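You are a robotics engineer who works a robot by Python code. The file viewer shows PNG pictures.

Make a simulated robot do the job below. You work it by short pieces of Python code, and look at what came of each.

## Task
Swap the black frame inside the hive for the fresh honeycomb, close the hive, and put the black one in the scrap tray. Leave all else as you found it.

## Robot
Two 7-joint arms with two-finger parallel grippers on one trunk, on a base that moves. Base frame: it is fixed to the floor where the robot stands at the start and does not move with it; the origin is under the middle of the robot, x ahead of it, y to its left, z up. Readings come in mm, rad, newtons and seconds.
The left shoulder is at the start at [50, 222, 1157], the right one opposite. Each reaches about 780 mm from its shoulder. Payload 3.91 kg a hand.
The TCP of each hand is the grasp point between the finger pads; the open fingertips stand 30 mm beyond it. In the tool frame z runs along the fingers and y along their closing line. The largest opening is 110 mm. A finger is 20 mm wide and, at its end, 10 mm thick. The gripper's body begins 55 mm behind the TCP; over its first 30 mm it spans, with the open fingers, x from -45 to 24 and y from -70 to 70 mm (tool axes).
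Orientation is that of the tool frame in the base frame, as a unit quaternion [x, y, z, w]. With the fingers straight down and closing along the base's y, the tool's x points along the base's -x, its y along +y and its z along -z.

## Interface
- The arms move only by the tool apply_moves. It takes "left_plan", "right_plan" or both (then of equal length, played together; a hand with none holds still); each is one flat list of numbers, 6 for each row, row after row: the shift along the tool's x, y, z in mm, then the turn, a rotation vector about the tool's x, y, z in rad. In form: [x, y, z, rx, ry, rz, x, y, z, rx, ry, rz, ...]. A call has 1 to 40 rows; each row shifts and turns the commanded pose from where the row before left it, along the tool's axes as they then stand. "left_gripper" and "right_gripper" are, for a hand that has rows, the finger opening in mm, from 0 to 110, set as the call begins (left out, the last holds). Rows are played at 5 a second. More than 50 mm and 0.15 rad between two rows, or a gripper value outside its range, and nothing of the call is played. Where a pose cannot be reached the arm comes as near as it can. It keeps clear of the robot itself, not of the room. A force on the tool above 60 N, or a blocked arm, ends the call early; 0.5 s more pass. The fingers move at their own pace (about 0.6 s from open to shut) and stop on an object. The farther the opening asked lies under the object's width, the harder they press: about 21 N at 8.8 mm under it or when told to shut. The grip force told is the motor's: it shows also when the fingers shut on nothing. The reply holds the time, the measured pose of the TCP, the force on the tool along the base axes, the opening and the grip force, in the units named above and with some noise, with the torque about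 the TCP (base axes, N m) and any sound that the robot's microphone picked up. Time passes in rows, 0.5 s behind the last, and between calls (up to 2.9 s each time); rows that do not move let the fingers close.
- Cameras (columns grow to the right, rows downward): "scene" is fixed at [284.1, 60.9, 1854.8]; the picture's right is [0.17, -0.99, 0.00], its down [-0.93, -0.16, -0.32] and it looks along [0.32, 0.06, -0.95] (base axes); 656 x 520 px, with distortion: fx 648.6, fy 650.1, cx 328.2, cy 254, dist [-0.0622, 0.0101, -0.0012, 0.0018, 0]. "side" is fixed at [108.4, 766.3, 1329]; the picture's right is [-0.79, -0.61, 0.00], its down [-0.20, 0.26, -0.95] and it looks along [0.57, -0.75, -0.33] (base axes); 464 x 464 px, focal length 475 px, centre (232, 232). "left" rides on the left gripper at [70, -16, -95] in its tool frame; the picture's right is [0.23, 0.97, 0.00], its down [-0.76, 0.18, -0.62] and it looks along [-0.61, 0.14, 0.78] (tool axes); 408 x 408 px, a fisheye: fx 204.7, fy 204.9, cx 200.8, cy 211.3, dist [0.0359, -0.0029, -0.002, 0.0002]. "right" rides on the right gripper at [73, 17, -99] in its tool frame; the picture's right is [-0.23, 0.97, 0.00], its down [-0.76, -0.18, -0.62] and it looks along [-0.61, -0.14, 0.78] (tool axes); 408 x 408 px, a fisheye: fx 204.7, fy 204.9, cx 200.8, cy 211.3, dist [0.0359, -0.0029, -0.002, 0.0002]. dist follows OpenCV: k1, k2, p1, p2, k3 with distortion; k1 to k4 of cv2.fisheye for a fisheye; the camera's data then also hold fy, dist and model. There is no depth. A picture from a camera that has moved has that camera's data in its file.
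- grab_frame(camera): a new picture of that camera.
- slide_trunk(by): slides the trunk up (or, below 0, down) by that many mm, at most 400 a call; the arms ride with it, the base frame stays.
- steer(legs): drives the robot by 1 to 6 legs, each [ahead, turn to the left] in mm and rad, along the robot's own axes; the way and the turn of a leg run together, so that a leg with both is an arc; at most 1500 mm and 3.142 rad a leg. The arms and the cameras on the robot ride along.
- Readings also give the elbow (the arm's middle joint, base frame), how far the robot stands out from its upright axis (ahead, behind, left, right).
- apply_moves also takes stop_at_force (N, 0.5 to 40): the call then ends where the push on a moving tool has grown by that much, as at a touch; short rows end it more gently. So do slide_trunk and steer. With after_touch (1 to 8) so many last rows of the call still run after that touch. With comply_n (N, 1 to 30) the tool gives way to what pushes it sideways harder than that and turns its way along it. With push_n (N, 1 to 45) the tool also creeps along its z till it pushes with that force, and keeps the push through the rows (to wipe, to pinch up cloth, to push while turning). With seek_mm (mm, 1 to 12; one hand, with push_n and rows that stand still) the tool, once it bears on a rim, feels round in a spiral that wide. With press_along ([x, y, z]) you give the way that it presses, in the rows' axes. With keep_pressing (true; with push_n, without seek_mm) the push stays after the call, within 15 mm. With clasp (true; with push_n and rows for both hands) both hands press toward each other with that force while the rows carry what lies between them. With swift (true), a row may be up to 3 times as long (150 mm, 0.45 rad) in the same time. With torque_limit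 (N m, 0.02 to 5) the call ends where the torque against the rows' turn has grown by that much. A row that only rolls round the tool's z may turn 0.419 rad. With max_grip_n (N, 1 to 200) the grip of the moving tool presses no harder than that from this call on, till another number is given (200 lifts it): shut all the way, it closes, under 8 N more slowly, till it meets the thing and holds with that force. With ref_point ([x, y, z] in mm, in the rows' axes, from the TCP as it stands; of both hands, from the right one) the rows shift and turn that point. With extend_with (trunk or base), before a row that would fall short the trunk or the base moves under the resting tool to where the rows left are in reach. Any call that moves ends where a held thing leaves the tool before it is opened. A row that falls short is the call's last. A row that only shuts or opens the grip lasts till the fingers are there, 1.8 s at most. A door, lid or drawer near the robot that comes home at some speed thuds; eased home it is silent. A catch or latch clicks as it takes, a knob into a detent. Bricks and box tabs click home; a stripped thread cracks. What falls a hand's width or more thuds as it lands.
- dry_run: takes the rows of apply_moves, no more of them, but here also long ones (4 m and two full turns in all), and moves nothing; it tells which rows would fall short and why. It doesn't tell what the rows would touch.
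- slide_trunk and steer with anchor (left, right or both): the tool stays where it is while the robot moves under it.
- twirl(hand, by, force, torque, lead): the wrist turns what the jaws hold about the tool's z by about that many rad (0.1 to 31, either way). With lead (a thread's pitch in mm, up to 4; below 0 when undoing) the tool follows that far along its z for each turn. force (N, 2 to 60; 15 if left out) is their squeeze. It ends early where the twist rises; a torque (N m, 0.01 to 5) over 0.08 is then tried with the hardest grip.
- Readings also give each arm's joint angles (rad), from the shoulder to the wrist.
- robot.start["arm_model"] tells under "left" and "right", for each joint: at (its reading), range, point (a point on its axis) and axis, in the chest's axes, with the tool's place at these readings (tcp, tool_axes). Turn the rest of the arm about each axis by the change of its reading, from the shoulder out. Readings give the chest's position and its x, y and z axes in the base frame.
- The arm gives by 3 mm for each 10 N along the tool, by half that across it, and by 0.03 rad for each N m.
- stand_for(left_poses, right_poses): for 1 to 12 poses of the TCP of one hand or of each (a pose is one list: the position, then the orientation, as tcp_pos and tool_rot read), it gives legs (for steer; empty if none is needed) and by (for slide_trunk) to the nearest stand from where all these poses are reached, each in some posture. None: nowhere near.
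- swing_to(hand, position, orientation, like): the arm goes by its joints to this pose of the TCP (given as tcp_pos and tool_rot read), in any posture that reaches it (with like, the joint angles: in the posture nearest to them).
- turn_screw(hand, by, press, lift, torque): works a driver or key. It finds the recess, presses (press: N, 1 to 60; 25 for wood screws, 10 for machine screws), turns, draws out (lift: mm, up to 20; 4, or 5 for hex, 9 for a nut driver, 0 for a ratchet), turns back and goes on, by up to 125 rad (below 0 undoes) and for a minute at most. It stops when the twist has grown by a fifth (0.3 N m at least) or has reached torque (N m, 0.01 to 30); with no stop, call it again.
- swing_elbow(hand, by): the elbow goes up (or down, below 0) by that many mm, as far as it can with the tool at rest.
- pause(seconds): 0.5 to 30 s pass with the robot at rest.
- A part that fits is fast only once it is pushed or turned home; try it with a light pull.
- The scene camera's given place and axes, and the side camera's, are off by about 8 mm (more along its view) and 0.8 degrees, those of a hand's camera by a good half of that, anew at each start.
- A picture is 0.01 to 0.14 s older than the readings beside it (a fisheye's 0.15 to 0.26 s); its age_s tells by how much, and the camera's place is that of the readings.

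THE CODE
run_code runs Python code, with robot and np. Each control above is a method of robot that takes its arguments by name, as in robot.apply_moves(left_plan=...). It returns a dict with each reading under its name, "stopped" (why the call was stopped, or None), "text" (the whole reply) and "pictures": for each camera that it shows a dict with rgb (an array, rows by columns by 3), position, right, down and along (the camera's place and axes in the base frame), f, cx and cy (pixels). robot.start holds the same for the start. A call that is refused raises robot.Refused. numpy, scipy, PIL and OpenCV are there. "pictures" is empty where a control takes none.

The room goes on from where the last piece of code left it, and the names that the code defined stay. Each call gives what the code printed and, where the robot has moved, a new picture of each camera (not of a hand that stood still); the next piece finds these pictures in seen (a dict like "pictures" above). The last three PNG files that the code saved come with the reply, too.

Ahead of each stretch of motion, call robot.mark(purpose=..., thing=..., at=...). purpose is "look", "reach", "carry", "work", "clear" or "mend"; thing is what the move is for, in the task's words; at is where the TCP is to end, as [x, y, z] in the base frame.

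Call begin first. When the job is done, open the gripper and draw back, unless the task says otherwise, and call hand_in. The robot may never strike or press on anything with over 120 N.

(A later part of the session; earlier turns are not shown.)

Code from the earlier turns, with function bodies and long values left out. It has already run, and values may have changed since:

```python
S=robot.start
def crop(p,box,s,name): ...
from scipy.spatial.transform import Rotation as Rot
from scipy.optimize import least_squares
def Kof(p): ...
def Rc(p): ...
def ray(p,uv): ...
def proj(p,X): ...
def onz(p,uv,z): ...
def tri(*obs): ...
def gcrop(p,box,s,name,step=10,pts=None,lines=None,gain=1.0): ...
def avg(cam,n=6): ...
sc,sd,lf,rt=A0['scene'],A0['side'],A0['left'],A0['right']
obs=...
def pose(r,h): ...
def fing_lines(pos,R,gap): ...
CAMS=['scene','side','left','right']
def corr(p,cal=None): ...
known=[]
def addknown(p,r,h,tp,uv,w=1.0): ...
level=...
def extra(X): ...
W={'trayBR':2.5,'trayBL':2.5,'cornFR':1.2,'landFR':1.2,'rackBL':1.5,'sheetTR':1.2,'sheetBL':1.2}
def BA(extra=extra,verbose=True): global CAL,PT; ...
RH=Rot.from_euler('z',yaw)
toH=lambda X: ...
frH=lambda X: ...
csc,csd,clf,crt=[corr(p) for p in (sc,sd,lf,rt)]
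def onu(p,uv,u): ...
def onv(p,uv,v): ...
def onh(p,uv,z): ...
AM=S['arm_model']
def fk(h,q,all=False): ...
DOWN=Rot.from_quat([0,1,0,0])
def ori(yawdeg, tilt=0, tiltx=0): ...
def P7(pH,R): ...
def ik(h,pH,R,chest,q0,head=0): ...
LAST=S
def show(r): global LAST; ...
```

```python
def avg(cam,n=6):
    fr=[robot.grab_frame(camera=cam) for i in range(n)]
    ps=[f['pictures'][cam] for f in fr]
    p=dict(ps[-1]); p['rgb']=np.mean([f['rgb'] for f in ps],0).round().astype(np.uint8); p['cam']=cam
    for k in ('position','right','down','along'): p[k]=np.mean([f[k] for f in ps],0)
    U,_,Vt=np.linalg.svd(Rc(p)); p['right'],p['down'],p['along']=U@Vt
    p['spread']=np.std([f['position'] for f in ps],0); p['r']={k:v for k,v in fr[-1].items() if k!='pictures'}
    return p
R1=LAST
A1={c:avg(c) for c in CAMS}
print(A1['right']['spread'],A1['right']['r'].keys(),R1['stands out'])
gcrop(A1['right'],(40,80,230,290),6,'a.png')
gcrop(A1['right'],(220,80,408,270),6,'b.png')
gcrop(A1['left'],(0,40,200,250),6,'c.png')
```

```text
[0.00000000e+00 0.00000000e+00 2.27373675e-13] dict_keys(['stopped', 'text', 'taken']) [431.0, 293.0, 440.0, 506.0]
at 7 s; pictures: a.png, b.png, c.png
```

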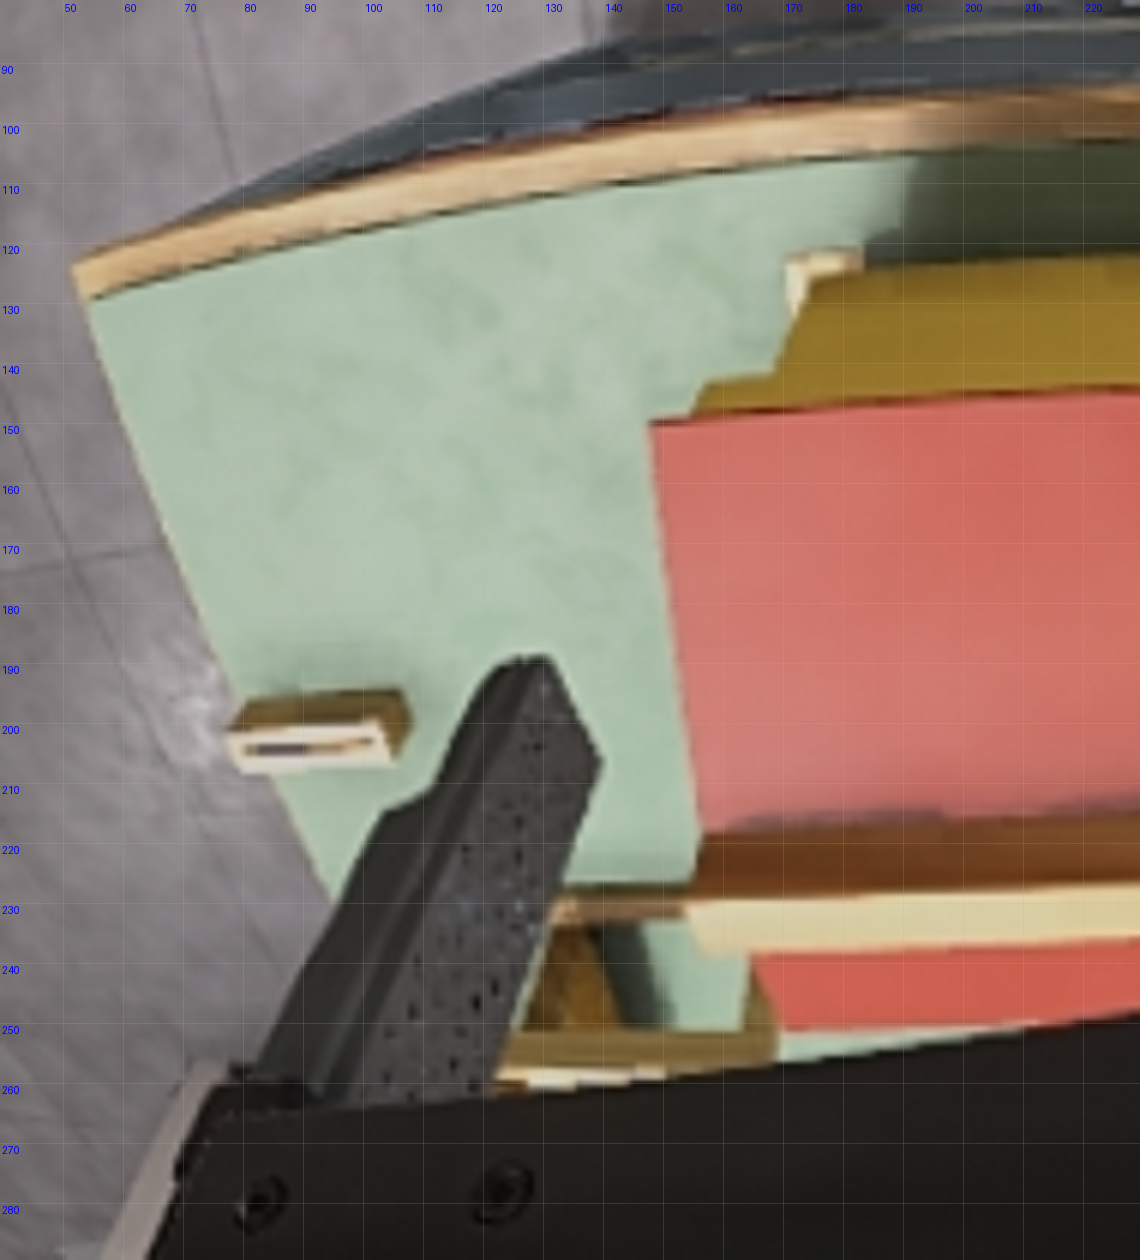

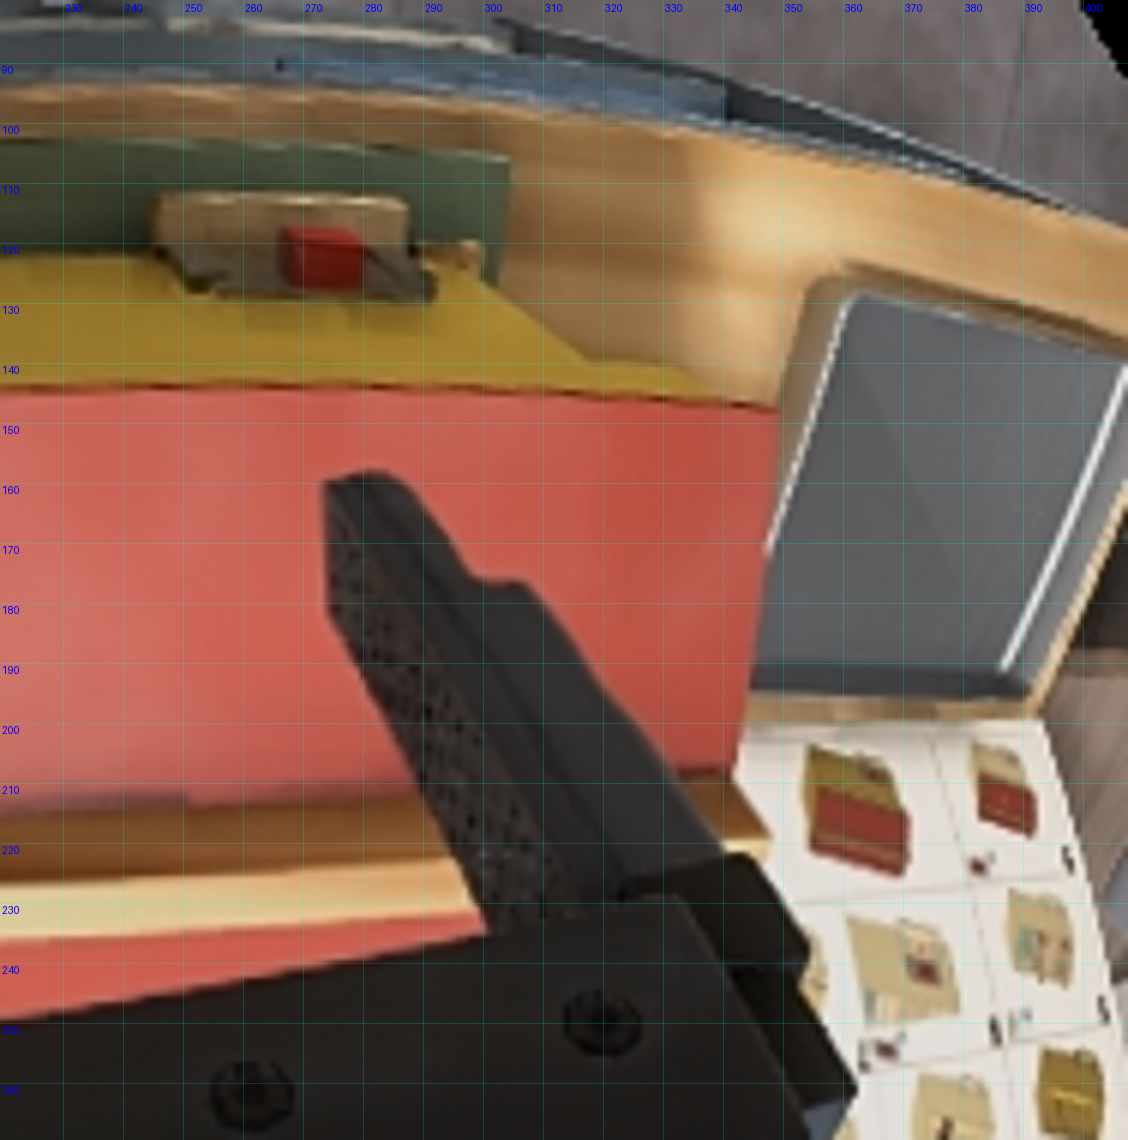

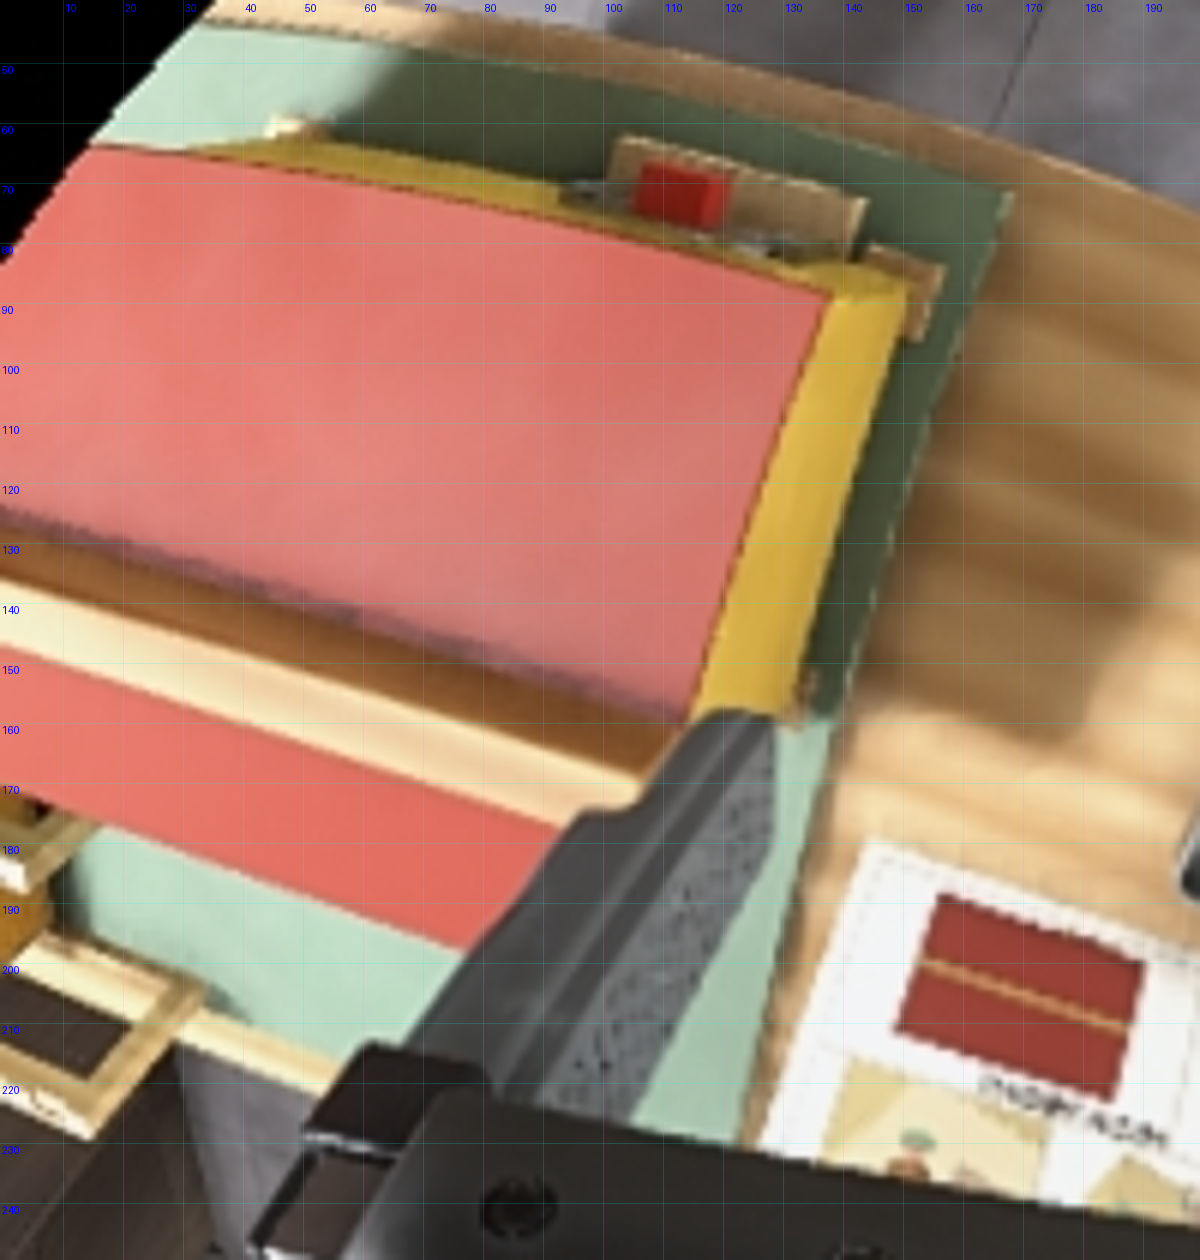

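```python
r1,l1=A1['right'],A1['left']
for k,uv in {'tableFR':(51.2,123.8),'matFR':(54,130),'cornFR':(170.5,122.3),'roofFR':(147.5,150.3),'ridgeFR':(153.5,230),'ridgeBR':(157,238.8),'matFL':(304.5,106),'landFR':(246,112.8),'landFL':(287,113.8),'roofFL':(349,147.7),'ridgeFL':(348,219),'sheetBL':(393,199.5)}.items(): obs[k].append((r1,uv))
for k,uv in {'matFL':(167.3,71.6),'landFR':(103,62.2),'landFL':(143.3,72.7),'roofFL':(138,88.5),'sheetBR':(144.4,178.7),'cornFR':(45,58.7),'rackBL':(14.5,229.7)}.items(): obs[k].append((l1,uv))
BA()
HC=(PT['roofFL']+PT['roofBR'])/2; HC[2]=0
d=PT['roofBL']-PT['roofFL']; yaw=np.arctan2(d[1],d[0]); print(HC,np.degrees(yaw)); RH=Rot.from_euler('z',yaw)
for k in PT: print(k,toH(PT[k]).round(1))
cr1=corr(r1)
print('block foot',[onh(cr1,uv,873).round() for uv in [(80.5,196),(106,194),(108.3,200)]],'top',[onh(cr1,uv,893).round() for uv in [(77,201.3),(102.5,199.3),(105.5,206.5),(80,208.3)]])
print('rack',[onh(cr1,uv,873).round() for uv in [(135,227),(153,226.5)]])
```

```text
scene [ 4.8  2.8 11.9] [ 0.36  0.87 -0.14]
side [ 0.3 -5.3 -8.8] [ 0.16 -0.57 -0.42]
left [  0.6   2.9 -13. ] [0.49 0.2  0.08]
right [-0.2 -0.3 -4.6] [-0.27 -0.12 -0.1 ]
roofFL [ 488.3   31.4 1048.9] sd [0.8 0.8 1.1] [[0.1, 0.3], [-0.2, -0.1], [0.2, 1.0], [-0.2, -0.2], [-1.0, -0.1]]
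roofBL [ 687.7   -2.1 1048.9] sd [1.4 1.  1.2] [[0.1, 0.1], [-0.1, 0.2]]
roofFR [ 440.5 -254.2 1048.9] sd [1.  1.  1.1] [[-0.3, 0.3], [0.1, -0.1], [0.2, 0.1]]
ridgeFL [ 580.    15.6 1102.3] sd [1.  0.9 1.1] [[0.2, 0.3], [-0.6, -0.0], [0.4, -0.1]]
ridgeBL [ 596.6   13.2 1102.3] sd [1.1 1.1 1.2] [[-0.4, -0.2], [-0.1, 0.2]]
matFL [464.9  39.4 870.9] sd [1.2 1.  1.6] [[0.6, -0.1], [-0.2, 0.2], [0.2, 0.3], [0.1, -0.1], [-0.0, 0.0], [0.3, -0.5]]
matFR [ 368.9 -529.2  870.8] sd [1.9 3.2 1.7] [[-0.1, -0.1], [-0.6, 0.6], [0.5, -0.6]]
tableFR [ 352.  -544.7  853.2] sd [2.  3.9 3. ] [[0.2, 0.2], [-0.4, 0.7], [0.4, -0.2]]
tableFL [526.7 482.8 853.2] sd [2.2 3.1 3.1] [[-0.0, 0.0], [-0.0, 0.0]]
landFL [475.   -6.6 882.6] sd [1.2 1.  1.7] [[-0.0, -0.4], [-0.2, 0.1], [-0.3, -1.1], [0.4, -0.1], [-0.2, 0.0]]
landFR [460.3 -94.8 882.6] sd [1.5 1.4 1.7] [[-0.4, -0.2], [-0.3, -0.6], [0.3, -1.6], [-0.4, 0.9], [-0.3, -0.1], [0.1, 0.1]]
cornFR [ 449.5 -249.3  877.6] sd [1.7 1.9 3.1] [[-0.4, 0.3], [-0.0, -0.4], [-0.4, 0.6], [0.5, -0.8], [-0.1, 0.8], [0.3, -0.0]]
sheetBR [731.4  21.2 860.4] sd [2.1 1.5 2.7] [[0.1, 0.1], [0.1, 0.0], [0.2, 0.3]]
sheetBL [806.8 435.7 860.4] sd [3.2 2.7 2.7] [[-0.3, -0.3], [0.3, -0.0], [-0.6, -0.4], [0.1, -0.0]]
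sheetTR [ 880.    -6.8 1121.5] sd [3.6 2.1 3.5] [[0.0, 0.1], [-0.1, -0.1]]
rackBL [ 893.9 -362.1  989.2] sd [5.  4.1 5. ] [[0.2, -0.2], [0.6, -0.3], [0.6, 0.3], [0.4, -0.6]]
trayBR [714.  154.  883.7] sd [4.6 3.8 4.7] [[0.4, 0.5], [-0.7, 0.1]]
trayBL [761.8 381.1 883.7] sd [5.  3.8 4.7] [[-0.4, -0.4], [0.5, -0.1]]
roofBR [ 639.8 -287.8 1048.9] sd [1.5 1.2 1.2] [[-0.3, -0.1]]
ridgeFR [ 532.1 -269.9 1102.2] sd [1.2 1.  1.2] [[0.2, -0.1], [0.0, 0.0]]
ridgeBR [ 548.9 -272.1 1102.3] sd [1.2 1.1 1.2] [[0.1, -0.1], [-0.5, -0.2]]
[[0.4, -0.2], [0.3, 0.4], [-0.2, -0.2], [-0.0, 0.4], [1.0, 0.6], [-0.0, -0.0], [-0.2, -0.4], [-0.4, 0.4], [0.4, -0.2], [0.7, -0.2], [0.1, -0.2], [0.1, -0.1]]
[ 564.05749906 -128.23429897    0.        ] -9.533324360870598
roofFL [-101.1  144.9 1048.9]
roofBL [ 101.   144.9 1048.9]
roofFR [-101.  -144.7 1048.9]
ridgeFL [  -8.1  144.5 1102.3]
ridgeBL [   8.7  144.9 1102.3]
matFL [-125.5  148.9  870.9]
matFR [-126.1 -427.7  870.8]
tableFR [-140.2 -445.9  853.2]
tableFL [-138.1  596.4  853.2]
landFL [-108.   105.2  882.6]
landFR [-107.8   15.8  882.6]
cornFR [ -92.9 -138.4  877.6]
sheetBR [140.3 175.1 860.4]
sheetBL [146.  596.4 860.4]
sheetTR [ 291.5  172.1 1121.5]
rackBL [ 364.  -176.   989.2]
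trayBR [101.2 303.2 883.7]
trayBL [110.6 535.  883.7]
roofBR [ 101.1 -144.9 1048.9]
ridgeFR [  -8.1 -145.  1102.2]
ridgeBR [   8.9 -144.4 1102.3]
block foot [array([  71., -425.,  873.]), array([  72., -340.,  873.]), array([  92., -340.,  873.])] top [array([  75., -428.,  893.]), array([  75., -344.,  893.]), array([  99., -344.,  893.]), array([  99., -429.,  893.])]
rack [array([ 195., -289.,  873.]), array([ 195., -233.,  873.])]
at 7 s; pictures: none, as the robot has not moved
```

```python
from scipy.spatial.transform import Slerp
CMD={}
def cur(h):
    p,R=pose(LAST,h); return toH(p),R
def rows_from(poses):
    out=[]
    for (p0,R0),(p1,R1) in zip(poses[:-1],poses[1:]):
        out+=list(R0.inv().apply(RH.apply(np.array(p1,float)-np.array(p0,float))))+list((R0.inv()*R1).as_rotvec())
    return [float(x) for x in out]
def dry(h,wps,start=None):
    r=robot.dry_run(**{h+'_plan':rows_from([start or cur(h)]+list(wps))}); print(r['text']); return r
for tl in (0,-15):
  for u in (203,215):
    print('--',tl,u)
    R=ori(-90,tl); print(RH.inv().apply(R.apply([0,0,1])).round(2))
    dry('right',[((0,0,1160),R),((0,0,1113),R),((0,0,1175),R),((u,0,1175),R),((u,0,976),R)])
for tl in (-15,-22,-30):
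    print('-- fresh',tl); R=ori(-180,tl)
    dry('right',[((0,0,1160),ori(-90)),((200,-250,1100),R),((279,-295,1010),R),((279,-295,1140),R),((0,40,1180),R),((0,40,1040),R)])
```

```text
-- 0 203
[ 0.  0. -1.]
every row is in reach
-- 0 215
[ 0.  0. -1.]
right hand would fall short: row 4, 5 (row 4: the arm is stretched; short by 14.0 mm and 0.0 rad; another posture of the arm reaches the last pose; with extend_with the robot looks for a place from which the rows are in reach)
-- -15 203
[-0.    0.26 -0.97]
every row is in reach
-- -15 215
[-0.    0.26 -0.97]
every row is in reach
-- fresh -15
right hand would fall short: row 3, 4 (row 3: the arm is stretched; short by 8.0 mm and 0.0 rad; another posture of the arm reaches the last pose; with extend_with the robot looks for a place from which the rows are in reach)
-- fresh -22
every row is in reach
-- fresh -30
every row is in reach
at 7 s; pictures: scene, side
```

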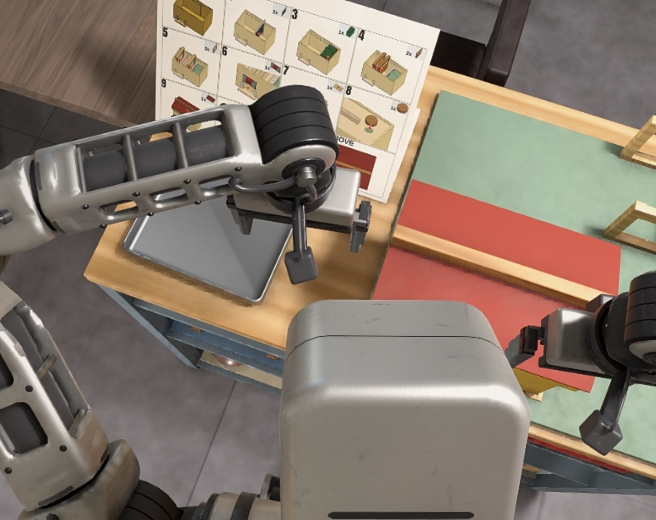

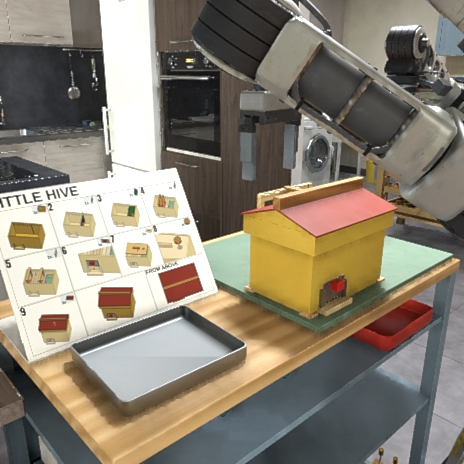

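```python
def path(start,wps,v=32,w=0.13,acc=11,blend=25,vend=0):
    P=[np.array(start[0],float)]+[np.array(p,float) for p,_ in wps]; Rs=[start[1]]+[R for _,R in wps]
    L=[max(np.linalg.norm(P[i+1]-P[i]),(Rs[i].inv()*Rs[i+1]).magnitude()*v/w,1e-3) for i in range(len(P)-1)]
    s=np.concatenate([[0],np.cumsum(L)]); sl=Slerp(s,Rot.concatenate(Rs)); P=np.array(P)
    lin=lambda t:np.array([np.interp(t,s,P[:,k]) for k in range(3)])
    bl=blend if hasattr(blend,'__len__') else [blend]*len(wps)
    def at(t):
        t=min(max(t,0),s[-1])
        for i in range(1,len(s)-1):
            b=min(bl[i-1],L[i-1]/2,L[i]/2)
            if b>0 and abs(t-s[i])<b:
                a=(t-s[i]+b)/(2*b); return (1-a)**2*lin(s[i]-b)+2*a*(1-a)*P[i]+a*a*lin(s[i]+b),sl(t)
        return lin(t),sl(t)
    for n in range(1,200):
        st=np.array([min(v,acc*(k+.7),vend+acc*(n-k-.5)) for k in range(n)])
        if st.sum()>=s[-1]: break
    ts=np.cumsum(st*s[-1]/st.sum())
    return [(P[0],Rs[0])]+[at(t) for t in ts]
def st0(h): return CMD.get(h) or cur(h)
def go(h,wps,grip=None,hold=0,v=32,w=0.13,acc=11,blend=25,check=True,**kw):
    ps=path(st0(h),wps,v,w,acc,blend) if wps else [st0(h)]
    ps+= [ps[-1]]*hold
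    rows=rows_from(ps); print('rows',len(rows)//6)
    if check and wps:
        t=robot.dry_run(**{h+'_plan':rows})['text']
        if 'every row' not in t: print('DRY:',t); raise Exception('not in reach')
    a={h+'_plan':rows}
    if grip is not None: a[h+'_gripper']=grip
    r=robot.apply_moves(**a,**kw); show(r)
    if r['stopped'] or any(k in kw for k in('comply_n','push_n')): CMD.clear()
    else:
        CMD[h]=ps[-1]; p,R=cur(h); print('err',(p-ps[-1][0]).round(1),np.degrees(RH.inv().apply((R*ps[-1][1].inv()).as_rotvec())).round(2))
    return r
def mark(purpose,thing,pH): robot.mark(purpose=purpose,thing=thing,at=[float(x) for x in frH(pH).round()])
Rroof=ori(-90,-10); Groof=np.array([0.3,-3.6,1114.5])
mark('reach','hive roof',Groof)
r=go('right',[(Groof+[0,0,55],Rroof),(Groof+[0,0,27],Rroof)],grip=48,blend=14)
R2=LAST; A2={c:avg(c,4) for c in ('right','side','scene')}
def box_lines(u0,u1,v0,v1,z): 
    c=[(u0,v0,z),(u1,v0,z),(u1,v1,z),(u0,v1,z)]; return [(frH(c[i]),frH(c[(i+1)%4])) for i in range(4)]
gcrop(corr(A2['right']),(40,0,368,290),4,'a.png',lines=box_lines(-8.2,8.7,-145,145,1102.3)+box_lines(-101,101,-145,145,1049)+fing_lines(*pose(R2,'right'),R2['right_finger_gap']))
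gcrop(corr(A2['side']),(280,120,380,220),10,'b.png',lines=fing_lines(*pose(R2,'right'),R2['right_finger_gap']))
```

```text
rows 17
t 10.9 stopped None
left H [ -71.8  240.3 1206.3] ypr [ 9.53 -0.23 -0.  ] F(H) [0.1 0.8 0.1] T(H) [0.03 0.01 0.02] gap 110.1 0.0 q [2.257, 0.606, -1.822, 1.813, -0.997, 1.599, -1.997] elb [-246.  469. 1376.]
right H [-1.1000e+00 -4.0000e+00  1.1413e+03] ypr [-90.11  10.06  -0.36] F(H) [-0.9  0.5  0.1] T(H) [ 0.01  0.01 -0.02] gap 48.0 0.1 q [1.841, 0.756, -1.541, 1.861, -1.265, 1.553, -0.274] elb [ -99. -303. 1281.]
[148.4, 1.9, 0.002] [147.9, -0.6, 1217.8] ["right joints allow a turn about the tool's z of: [3.316, -2.793]", 'stops so far: 1']
err [-1.4 -0.4 -0.2] [ 0.06  0.36 -0.04]
at 11 s; pictures: scene, right, side, a.png, b.png
```

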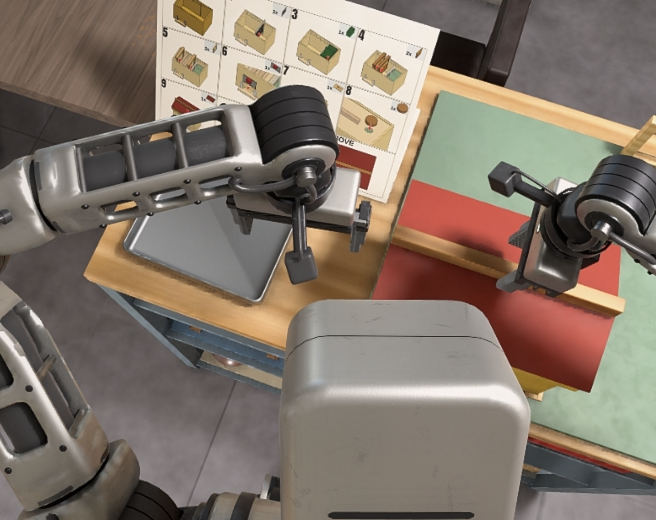

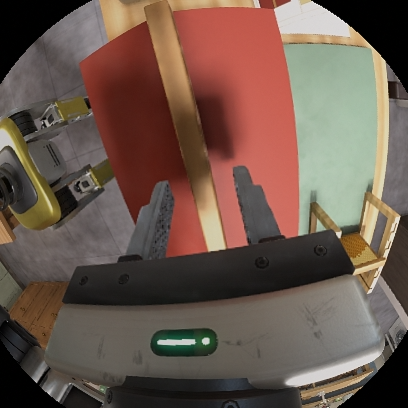

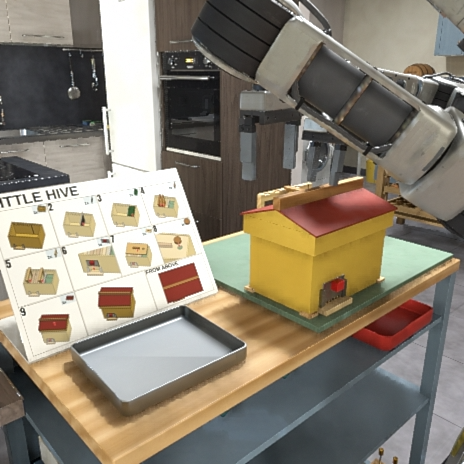

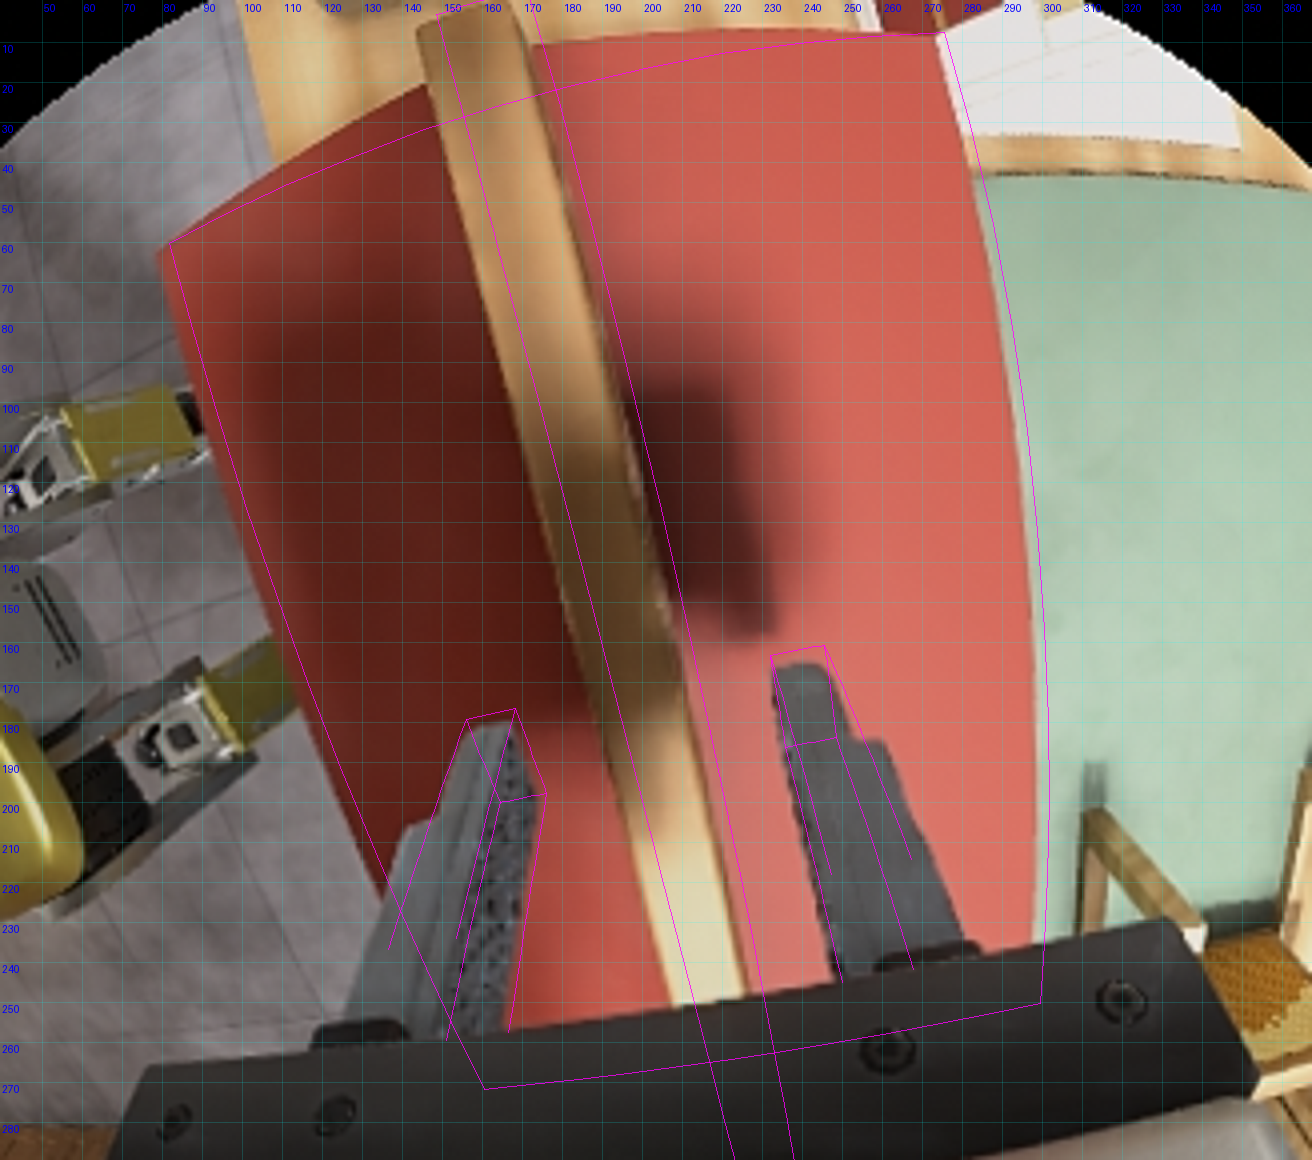

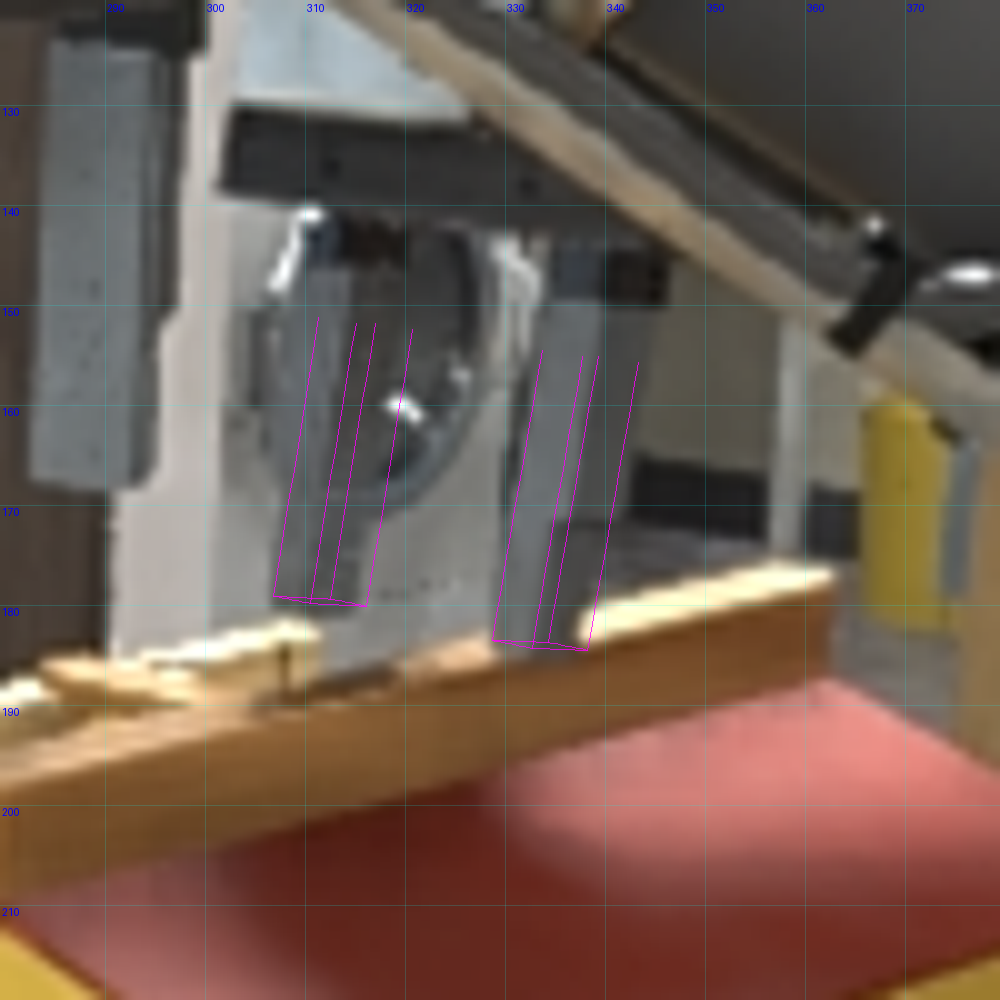

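```python
r2=A2['right']
gcrop(r2,(60,0,300,80),6,'a.png'); gcrop(r2,(140,150,280,260),9,'b.png'); gcrop(r2,(290,170,408,310),8,'c.png')
```

```text
at 11 s; pictures: a.png, b.png, c.png
```

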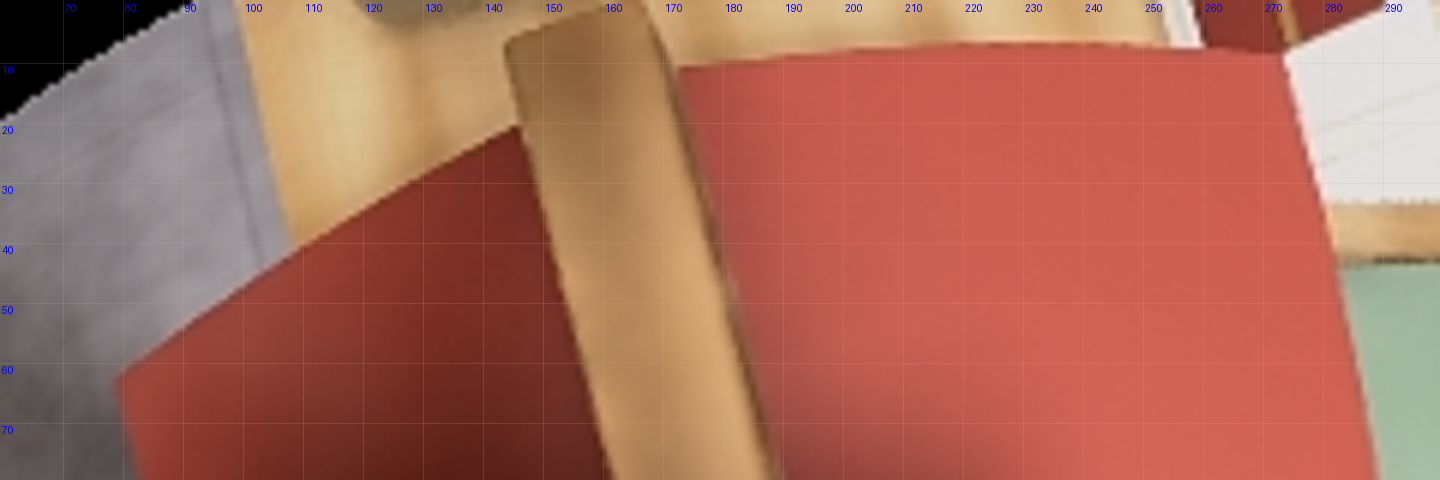

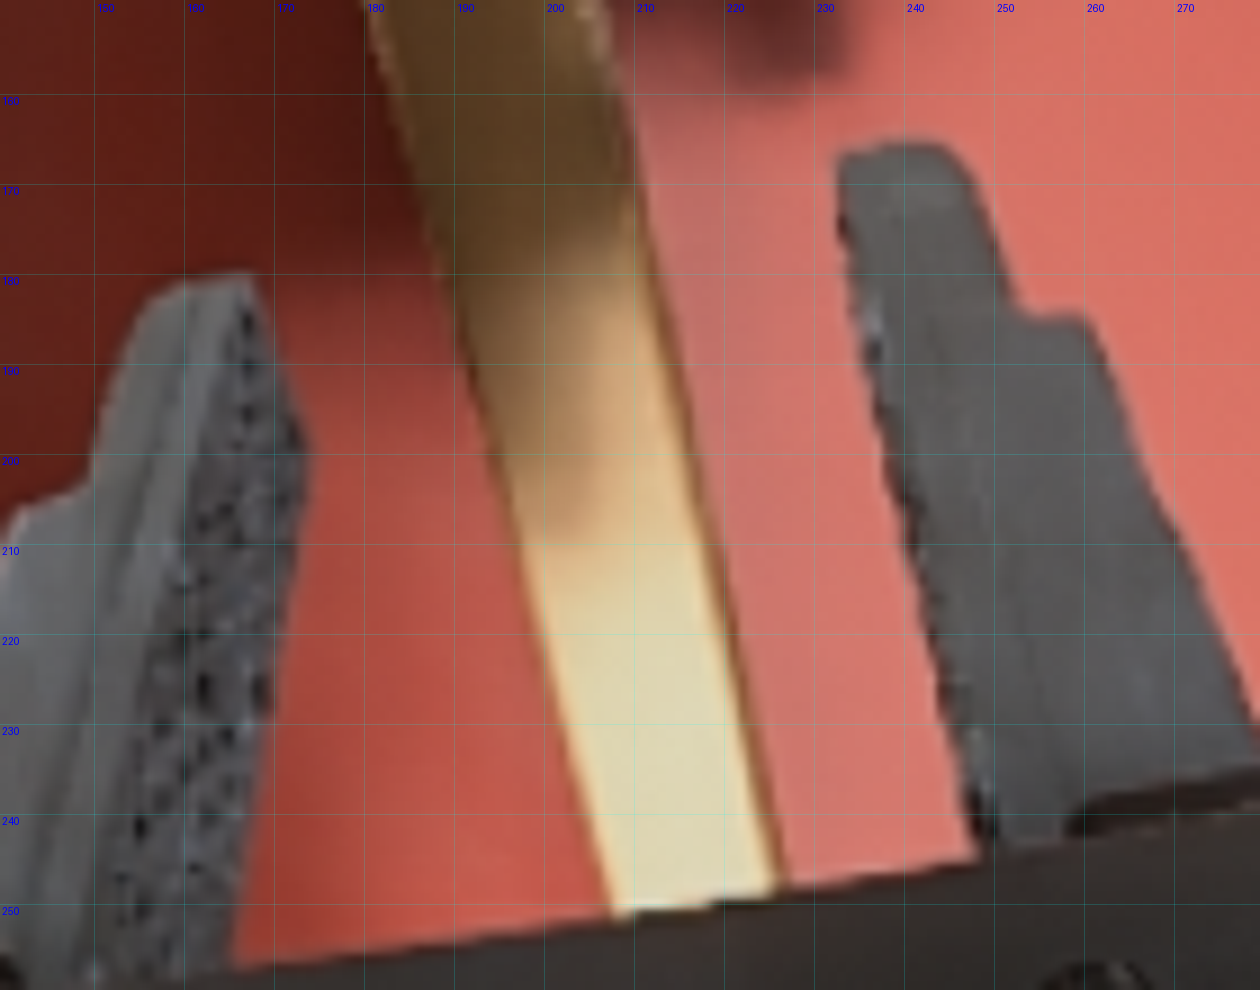

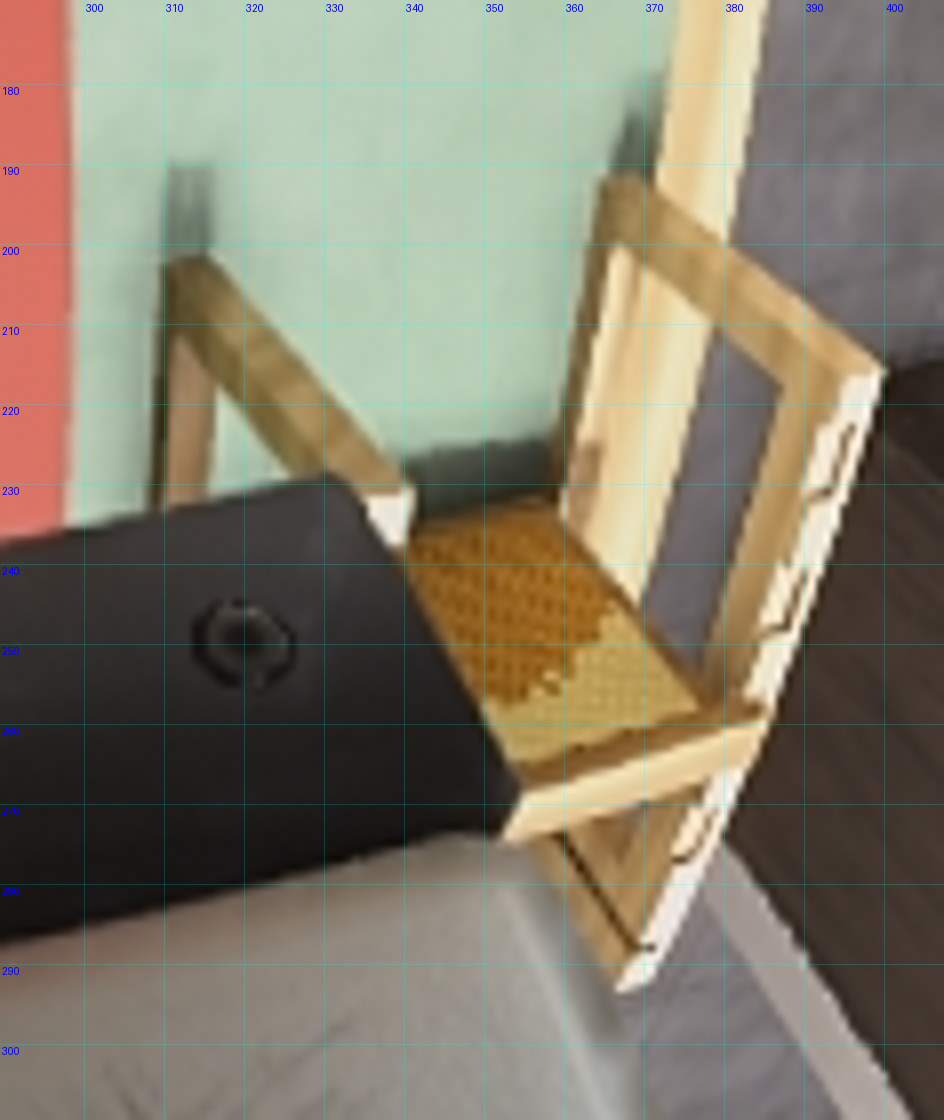

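```python
known.clear()
hw=8.6
for tp,uv in [((hw,-55,30),(130.7,188.5)),((-hw,-55,30),(140,206.5)),((hw,55,30),(273.2,159.5)),((-hw,55,30),(274,181))]: addknown(rt,S,'right',tp,uv,1.0)
for tp,uv in [((hw,-55,30),(128.6,157.5)),((-hw,-55,30),(128.5,180)),((hw,55,30),(268.7,187.3)),((-hw,55,30),(260,205))]: addknown(lf,S,'left',tp,uv,1.0)
for tp,uv in [((-10,63,30),(324,233.3)),((10,63,30),(336.5,236.3)),((-10,-55,30),(358.7,214.8)),((10,-55,30),(370.5,217))]: addknown(sd,S,'left',tp,uv,0.8)
for tp,uv in [((hw,-24,30),(167.6,179.5)),((-hw,-24,30),(174.3,198.5)),((hw,24,30),(232.4,166.5))]: addknown(r2,R2,'right',tp,uv,0.8)
for tp,uv in [((10,33,30),(306.8,180.3)),((-10,-33,30),(337.6,185))]: addknown(A2['side'],R2,'right',tp,uv,0.8)
for k,uv in {'roofFL':(78.6,63),'roofBL':(273.1,8.3),'ridgeFL':(143.3,7),'rackBL':(400.2,215.8)}.items(): obs[k].append((r2,uv))
obs['rackNL']=[(sc,(636.3,199.8)),(r2,(341.3,230.4)),(l1,(3.5,188))]
obs['rackNfoot']=[(sc,(602,236.5)),(r2,(309.7,202))]
obs['rackBR']=[(r2,(366.3,293.7)),(sd,(311.5,183.3))]
obs['ridgeFR'].append((sd,(363.2,177.3)))
obs['rF']=[(r2,(207.5,251.5))]; obs['rB']=[(r2,(225.6,249))]
level[1]+=['rF','rB']; level.append(['rackBL','rackNL','rackBR']); level[2].append('rackNfoot')
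W.update(rackBL=1,rackNL=1,rackBR=1,rackNfoot=1)
extra0=extra
def extra1(X):
    r=extra0(X)
    for k,a,b in (('rF','ridgeFL','ridgeFR'),('rB','ridgeBL','ridgeBR')):
        d=X[b]-X[a]; r.append(np.cross(d/np.linalg.norm(d),X[k]-X[a])[2]/0.2)
    return r
BA(extra1)
for k in PT: print(k,toH(PT[k]).round(1))
```

```text
scene [ 4.5  6.  14.8] [0.48 0.91 0.02]
side [-1.6 -3.3 -4.4] [ 0.38 -0.33 -0.25]
left [  0.8   3.1 -13.5] [0.57 0.11 0.21]
right [ 0.5 -1.  -5. ] [-0.16 -0.14  0.02]
roofFL [ 486.6   31.4 1050.9] sd [0.5 0.6 0.8] [[0.1, 0.2], [0.1, -0.4], [0.1, 1.3], [0.1, -0.3], [-1.2, -0.8], [0.4, -0.4]]
roofBL [ 684.9   -2.6 1051. ] sd [0.8 0.7 0.8] [[0.2, -0.2], [-0.1, 0.2], [-0.3, 0.4]]
roofFR [ 438.1 -252.  1050.9] sd [0.6 0.7 0.8] [[-0.4, 0.1], [-0.0, -0.1], [0.2, -0.3]]
ridgeFL [ 577.    15.2 1104.1] sd [0.5 0.7 0.8] [[0.3, 0.6], [-0.1, -0.2], [0.7, -0.3], [-0.0, -0.5]]
ridgeBL [ 593.7   13.1 1104.1] sd [0.7 0.9 0.8] [[-0.5, -0.2], [0.2, 0.1]]
matFL [463.5  39.5 873.2] sd [0.9 0.9 1.4] [[0.6, -0.0], [0.1, 0.4], [0.3, 0.5], [0.2, 0.3], [-0.1, 0.1], [0.2, -0.7]]
matFR [ 366.2 -525.3  873.2] sd [1.6 2.8 1.5] [[-0.2, 0.2], [-0.7, 0.8], [0.3, -0.8]]
tableFR [ 349.4 -540.3  856.1] sd [1.6 3.6 3. ] [[0.0, 0.4], [-0.4, 0.9], [0.2, -0.4]]
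tableFL [526.1 480.1 856.1] sd [2.  2.7 3. ] [[-0.0, 0.1], [-0.0, 0.2]]
landFL [473.6  -6.2 885. ] sd [0.9 0.8 1.4] [[-0.1, -0.5], [-0.1, 0.2], [-0.3, -0.8], [0.4, 0.0], [-0.2, -0.1]]
landFR [458.6 -94.  885. ] sd [1.2 1.2 1.5] [[-0.3, -0.2], [-0.1, -0.5], [0.4, -1.4], [-0.1, 1.4], [-0.3, -0.1], [0.1, -0.0]]
cornFR [ 447.4 -247.5  880.1] sd [1.4 1.7 3. ] [[-0.3, 0.4], [0.0, -0.2], [-0.3, 1.0], [0.6, -0.7], [-0.2, 0.7], [0.4, -0.2]]
sheetBR [728.2  20.9 864.3] sd [1.6 1.2 2.2] [[0.0, 0.0], [0.2, 0.1], [0.1, 0.3]]
sheetBL [804.1 432.4 864.3] sd [2.7 2.3 2.2] [[-0.4, -0.2], [0.3, 0.0], [-0.5, 0.1], [0.1, 0.2]]
sheetTR [ 875.1   -7.6 1124. ] sd [3.1 1.9 3.2] [[0.0, 0.0], [-0.0, -0.0]]
rackBL [ 888.1 -360.6  992.4] sd [3.  2.7 2.9] [[0.3, -0.2], [0.4, 0.1], [0.4, 0.6], [-0.0, -0.7], [-0.2, -0.4]]
trayBR [711.4 152.7 887.1] sd [4.4 3.7 4.4] [[0.3, 0.4], [-0.6, 0.2]]
trayBL [759.5 378.3 887.1] sd [4.8 3.5 4.4] [[-0.4, -0.5], [0.6, -0.1]]
roofBR [ 636.2 -286.1 1051. ] sd [0.9 0.8 0.9] [[-0.3, -0.3]]
ridgeFR [ 528.4 -267.8 1104.1] sd [0.6 0.6 0.8] [[0.2, 0.2], [-0.2, -0.3], [0.2, -0.3]]
ridgeBR [ 545.3 -270.  1104.1] sd [0.6 0.7 0.8] [[-0.0, -0.0], [-0.6, -0.3]]
rackNL [ 738.  -334.3  992.4] sd [2.1 2.4 2.9] [[0.0, -0.0], [0.0, 0.3], [0.6, -0.1]]
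rackNfoot [ 725.9 -333.3  873.2] sd [1.8 1.8 1.5] [[0.0, 0.2], [0.2, -0.1]]
rackBR [ 830.4 -589.4  992.4] sd [4.8 8.4 2.9] [[0.2, -0.6], [0.7, -0.9]]
rF [ 540.6 -196.6 1104.2] sd [0.5 1.1 0.9] [[0.9, -0.2]]
rB [ 557.3 -199.9 1104.1] sd [0.5 1.  0.9] [[0.2, -0.0]]
[[0.1, 2.1], [-0.8, 0.9], [-1.2, 2.1], [-1.1, 0.5], [1.2, 2.1], [0.3, -0.7], [-0.8, 0.4], [-0.0, -0.5], [0.1, 0.0], [0.5, -0.1], [-0.3, -0.0], [-0.2, 0.0], [0.4, 0.1], [0.6, -0.7], [-1.1, -0.2], [-0.7, -0.5], [-0.7, -0.1]]
roofFL [-102.8  144.6 1050.9]
roofBL [  98.3  143.9 1051. ]
roofFR [-103.7 -142.9 1050.9]
ridgeFL [ -11.   143.6 1104.1]
ridgeBL [   5.8  144.3 1104.1]
matFL [-126.9  148.8  873.2]
matFR [-129.3 -424.4  873.2]
tableFR [-143.4 -442.   856.1]
tableFL [-138.2  593.6  856.1]
landFL [-109.4  105.4  885. ]
landFR [-109.7   16.3  885. ]
cornFR [ -95.3 -136.9  880.1]
sheetBR [137.1 174.2 864.3]
sheetBL [143.8 592.6 864.3]
sheetTR [ 286.7  170.5 1124. ]
rackBL [ 358.  -175.5  992.4]
trayBR [ 98.8 301.5 887.1]
trayBL [108.9 531.9 887.1]
roofBR [  97.3 -143.7 1051. ]
ridgeFR [ -12.  -143.6 1104.1]
ridgeBR [   5.  -142.9 1104.1]
rackNL [ 205.7 -174.4  992.4]
rackNfoot [ 193.5 -175.4  873.2]
rackBR [ 339.  -410.6  992.4]
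rF [ -11.8  -71.3 1104.2]
rB [   5.2  -71.8 1104.1]
at 11 s; pictures: none, as the robot has not moved
```

```python
cb=frH(CMD['right'][0])
HC=(PT['roofFL']+PT['roofBR'])/2; HC[2]=0
d=PT['roofFL']-PT['roofFR']; yaw=np.arctan2(-d[0],d[1]); print(HC,np.degrees(yaw)); RH=Rot.from_euler('z',yaw)
CMD['right']=(toH(cb),CMD['right'][1])
np.set_printoptions(suppress=True)
Rroof=ori(-90,-10); Groof=np.array([0.3,-3.6,1116.5])
mark('reach','hive roof',Groof)
r=go('right',[(Groof,Rroof)],acc=7)
if not r['stopped'] and abs(r['right_wrist_force'][2])<5:
    r=go('right',[],grip=0,hold=2)
```

```text
[ 561.41907281 -127.35707437    0.        ] -9.707214577813476
rows 4
t 12.1 stopped None
left H [ -69.7  239.6 1206.2] ypr [ 9.71 -0.23 -0.  ] F(H) [0.3 0.1 0.3] T(H) [-0.01  0.02 -0.02] gap 110.1 0.0 q [2.257, 0.606, -1.822, 1.813, -0.997, 1.599, -1.997] elb [-245.  467. 1376.]
right H [  -0.3   -3.1 1117.1] ypr [-89.92   9.99  -0.27] F(H) [-0.1  0.3 -0.3] T(H) [ 0.03 -0.04 -0.02] gap 48.0 0.1 q [1.798, 0.77, -1.562, 1.897, -1.312, 1.508, -0.264] elb [ -93. -307. 1272.]
[148.4, 1.9, 0.002] [148.0, -0.6, 1217.8] ["right joints allow a turn about the tool's z of: [3.316, -2.793]", 'stops so far: 1']
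err [-0.6  0.5  0.6] [-0.01  0.27  0.12]
rows 2
t 12.9 stopped None
left H [ -69.7  239.6 1206.2] ypr [ 9.71 -0.11  0.  ] F(H) [-0.5 -0.5 -0.8] T(H) [0.02 0.02 0.03] gap 110.1 0.1 q [2.257, 0.606, -1.822, 1.813, -0.997, 1.599, -1.997] elb [-245.  467. 1376.]
right H [  -0.1   -3.2 1117.1] ypr [-89.92   9.99  -0.27] F(H) [ 0.8 -0.4 -0.1] T(H) [-0.03 -0.01 -0.01] gap 17.8 20.6 q [1.798, 0.77, -1.562, 1.899, -1.312, 1.508, -0.264] elb [ -93. -307. 1272.]
[148.4, 1.9, 0.002] [148.1, -0.6, 1217.8] ["right joints allow a turn about the tool's z of: [3.316, -2.793]", 'stops so far: 1']
err [-0.4  0.4  0.6] [-0.01  0.27  0.12]
at 13 s; pictures: scene, right, side
```

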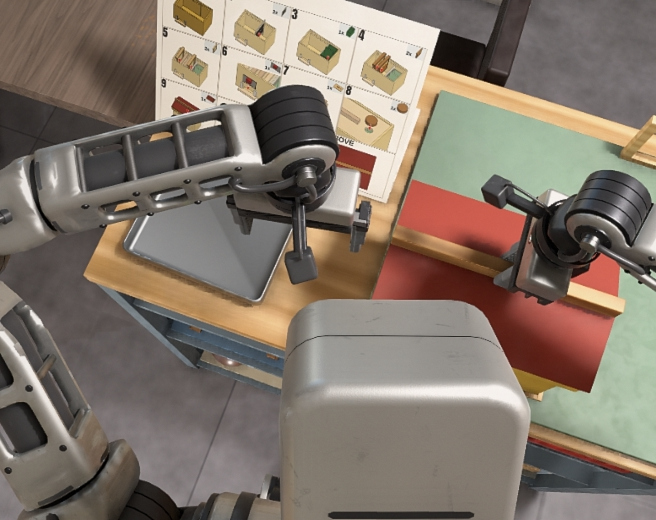

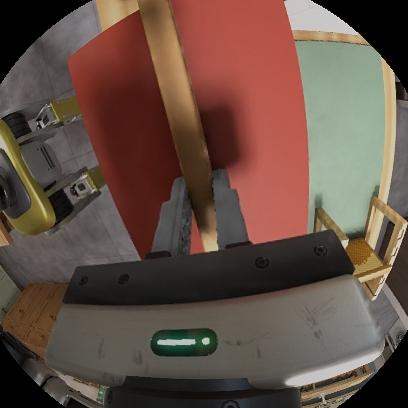

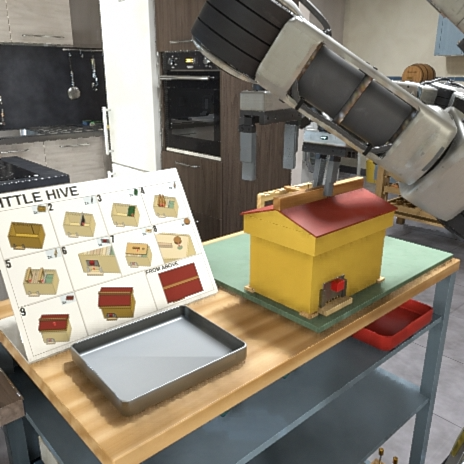

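```python
ROOF_HOME=cur('right'); A3={c:avg(c,3) for c in ('right','side','scene','left')}
mark('carry','hive roof',(206,-8,980))
r=go('right',[(Groof+[0,0,72],Rroof)],v=16,acc=5)
A4={c:avg(c,4) for c in CAMS}
gcrop(corr(A4['side']),(225,140,410,330),6,'a.png')
gcrop(corr(A4['left']),(0,40,200,250),5,'b.png')
```

```text
rows 8
t 14.8 stopped None
left H [ -69.5  239.6 1206.1] ypr [ 9.71 -0.11  0.  ] F(H) [ 0.9  0.3 -0.7] T(H) [ 0.03 -0.    0.01] gap 110.1 0.0 q [2.257, 0.606, -1.822, 1.813, -0.997, 1.599, -1.997] elb [-245.  467. 1376.]
right H [  -0.8   -2.4 1188.8] ypr [-89.92   9.99  -0.27] F(H) [-0.2 -1.3 -4.7] T(H) [ 0.    0.   -0.03] gap 17.8 21.2 q [1.908, 0.724, -1.475, 1.792, -1.192, 1.655, -0.274] elb [ -93. -295. 1297.]
[148.4, 1.9, 0.002] [148.3, -0.7, 1217.7] ["right joints allow a turn about the tool's z of: [3.665, -2.793]", 'stops so far: 1']
err [-1.1  1.2  0.3] [-0.01  0.27  0.12]
at 15 s; pictures: scene, right, side, a.png, b.png
```

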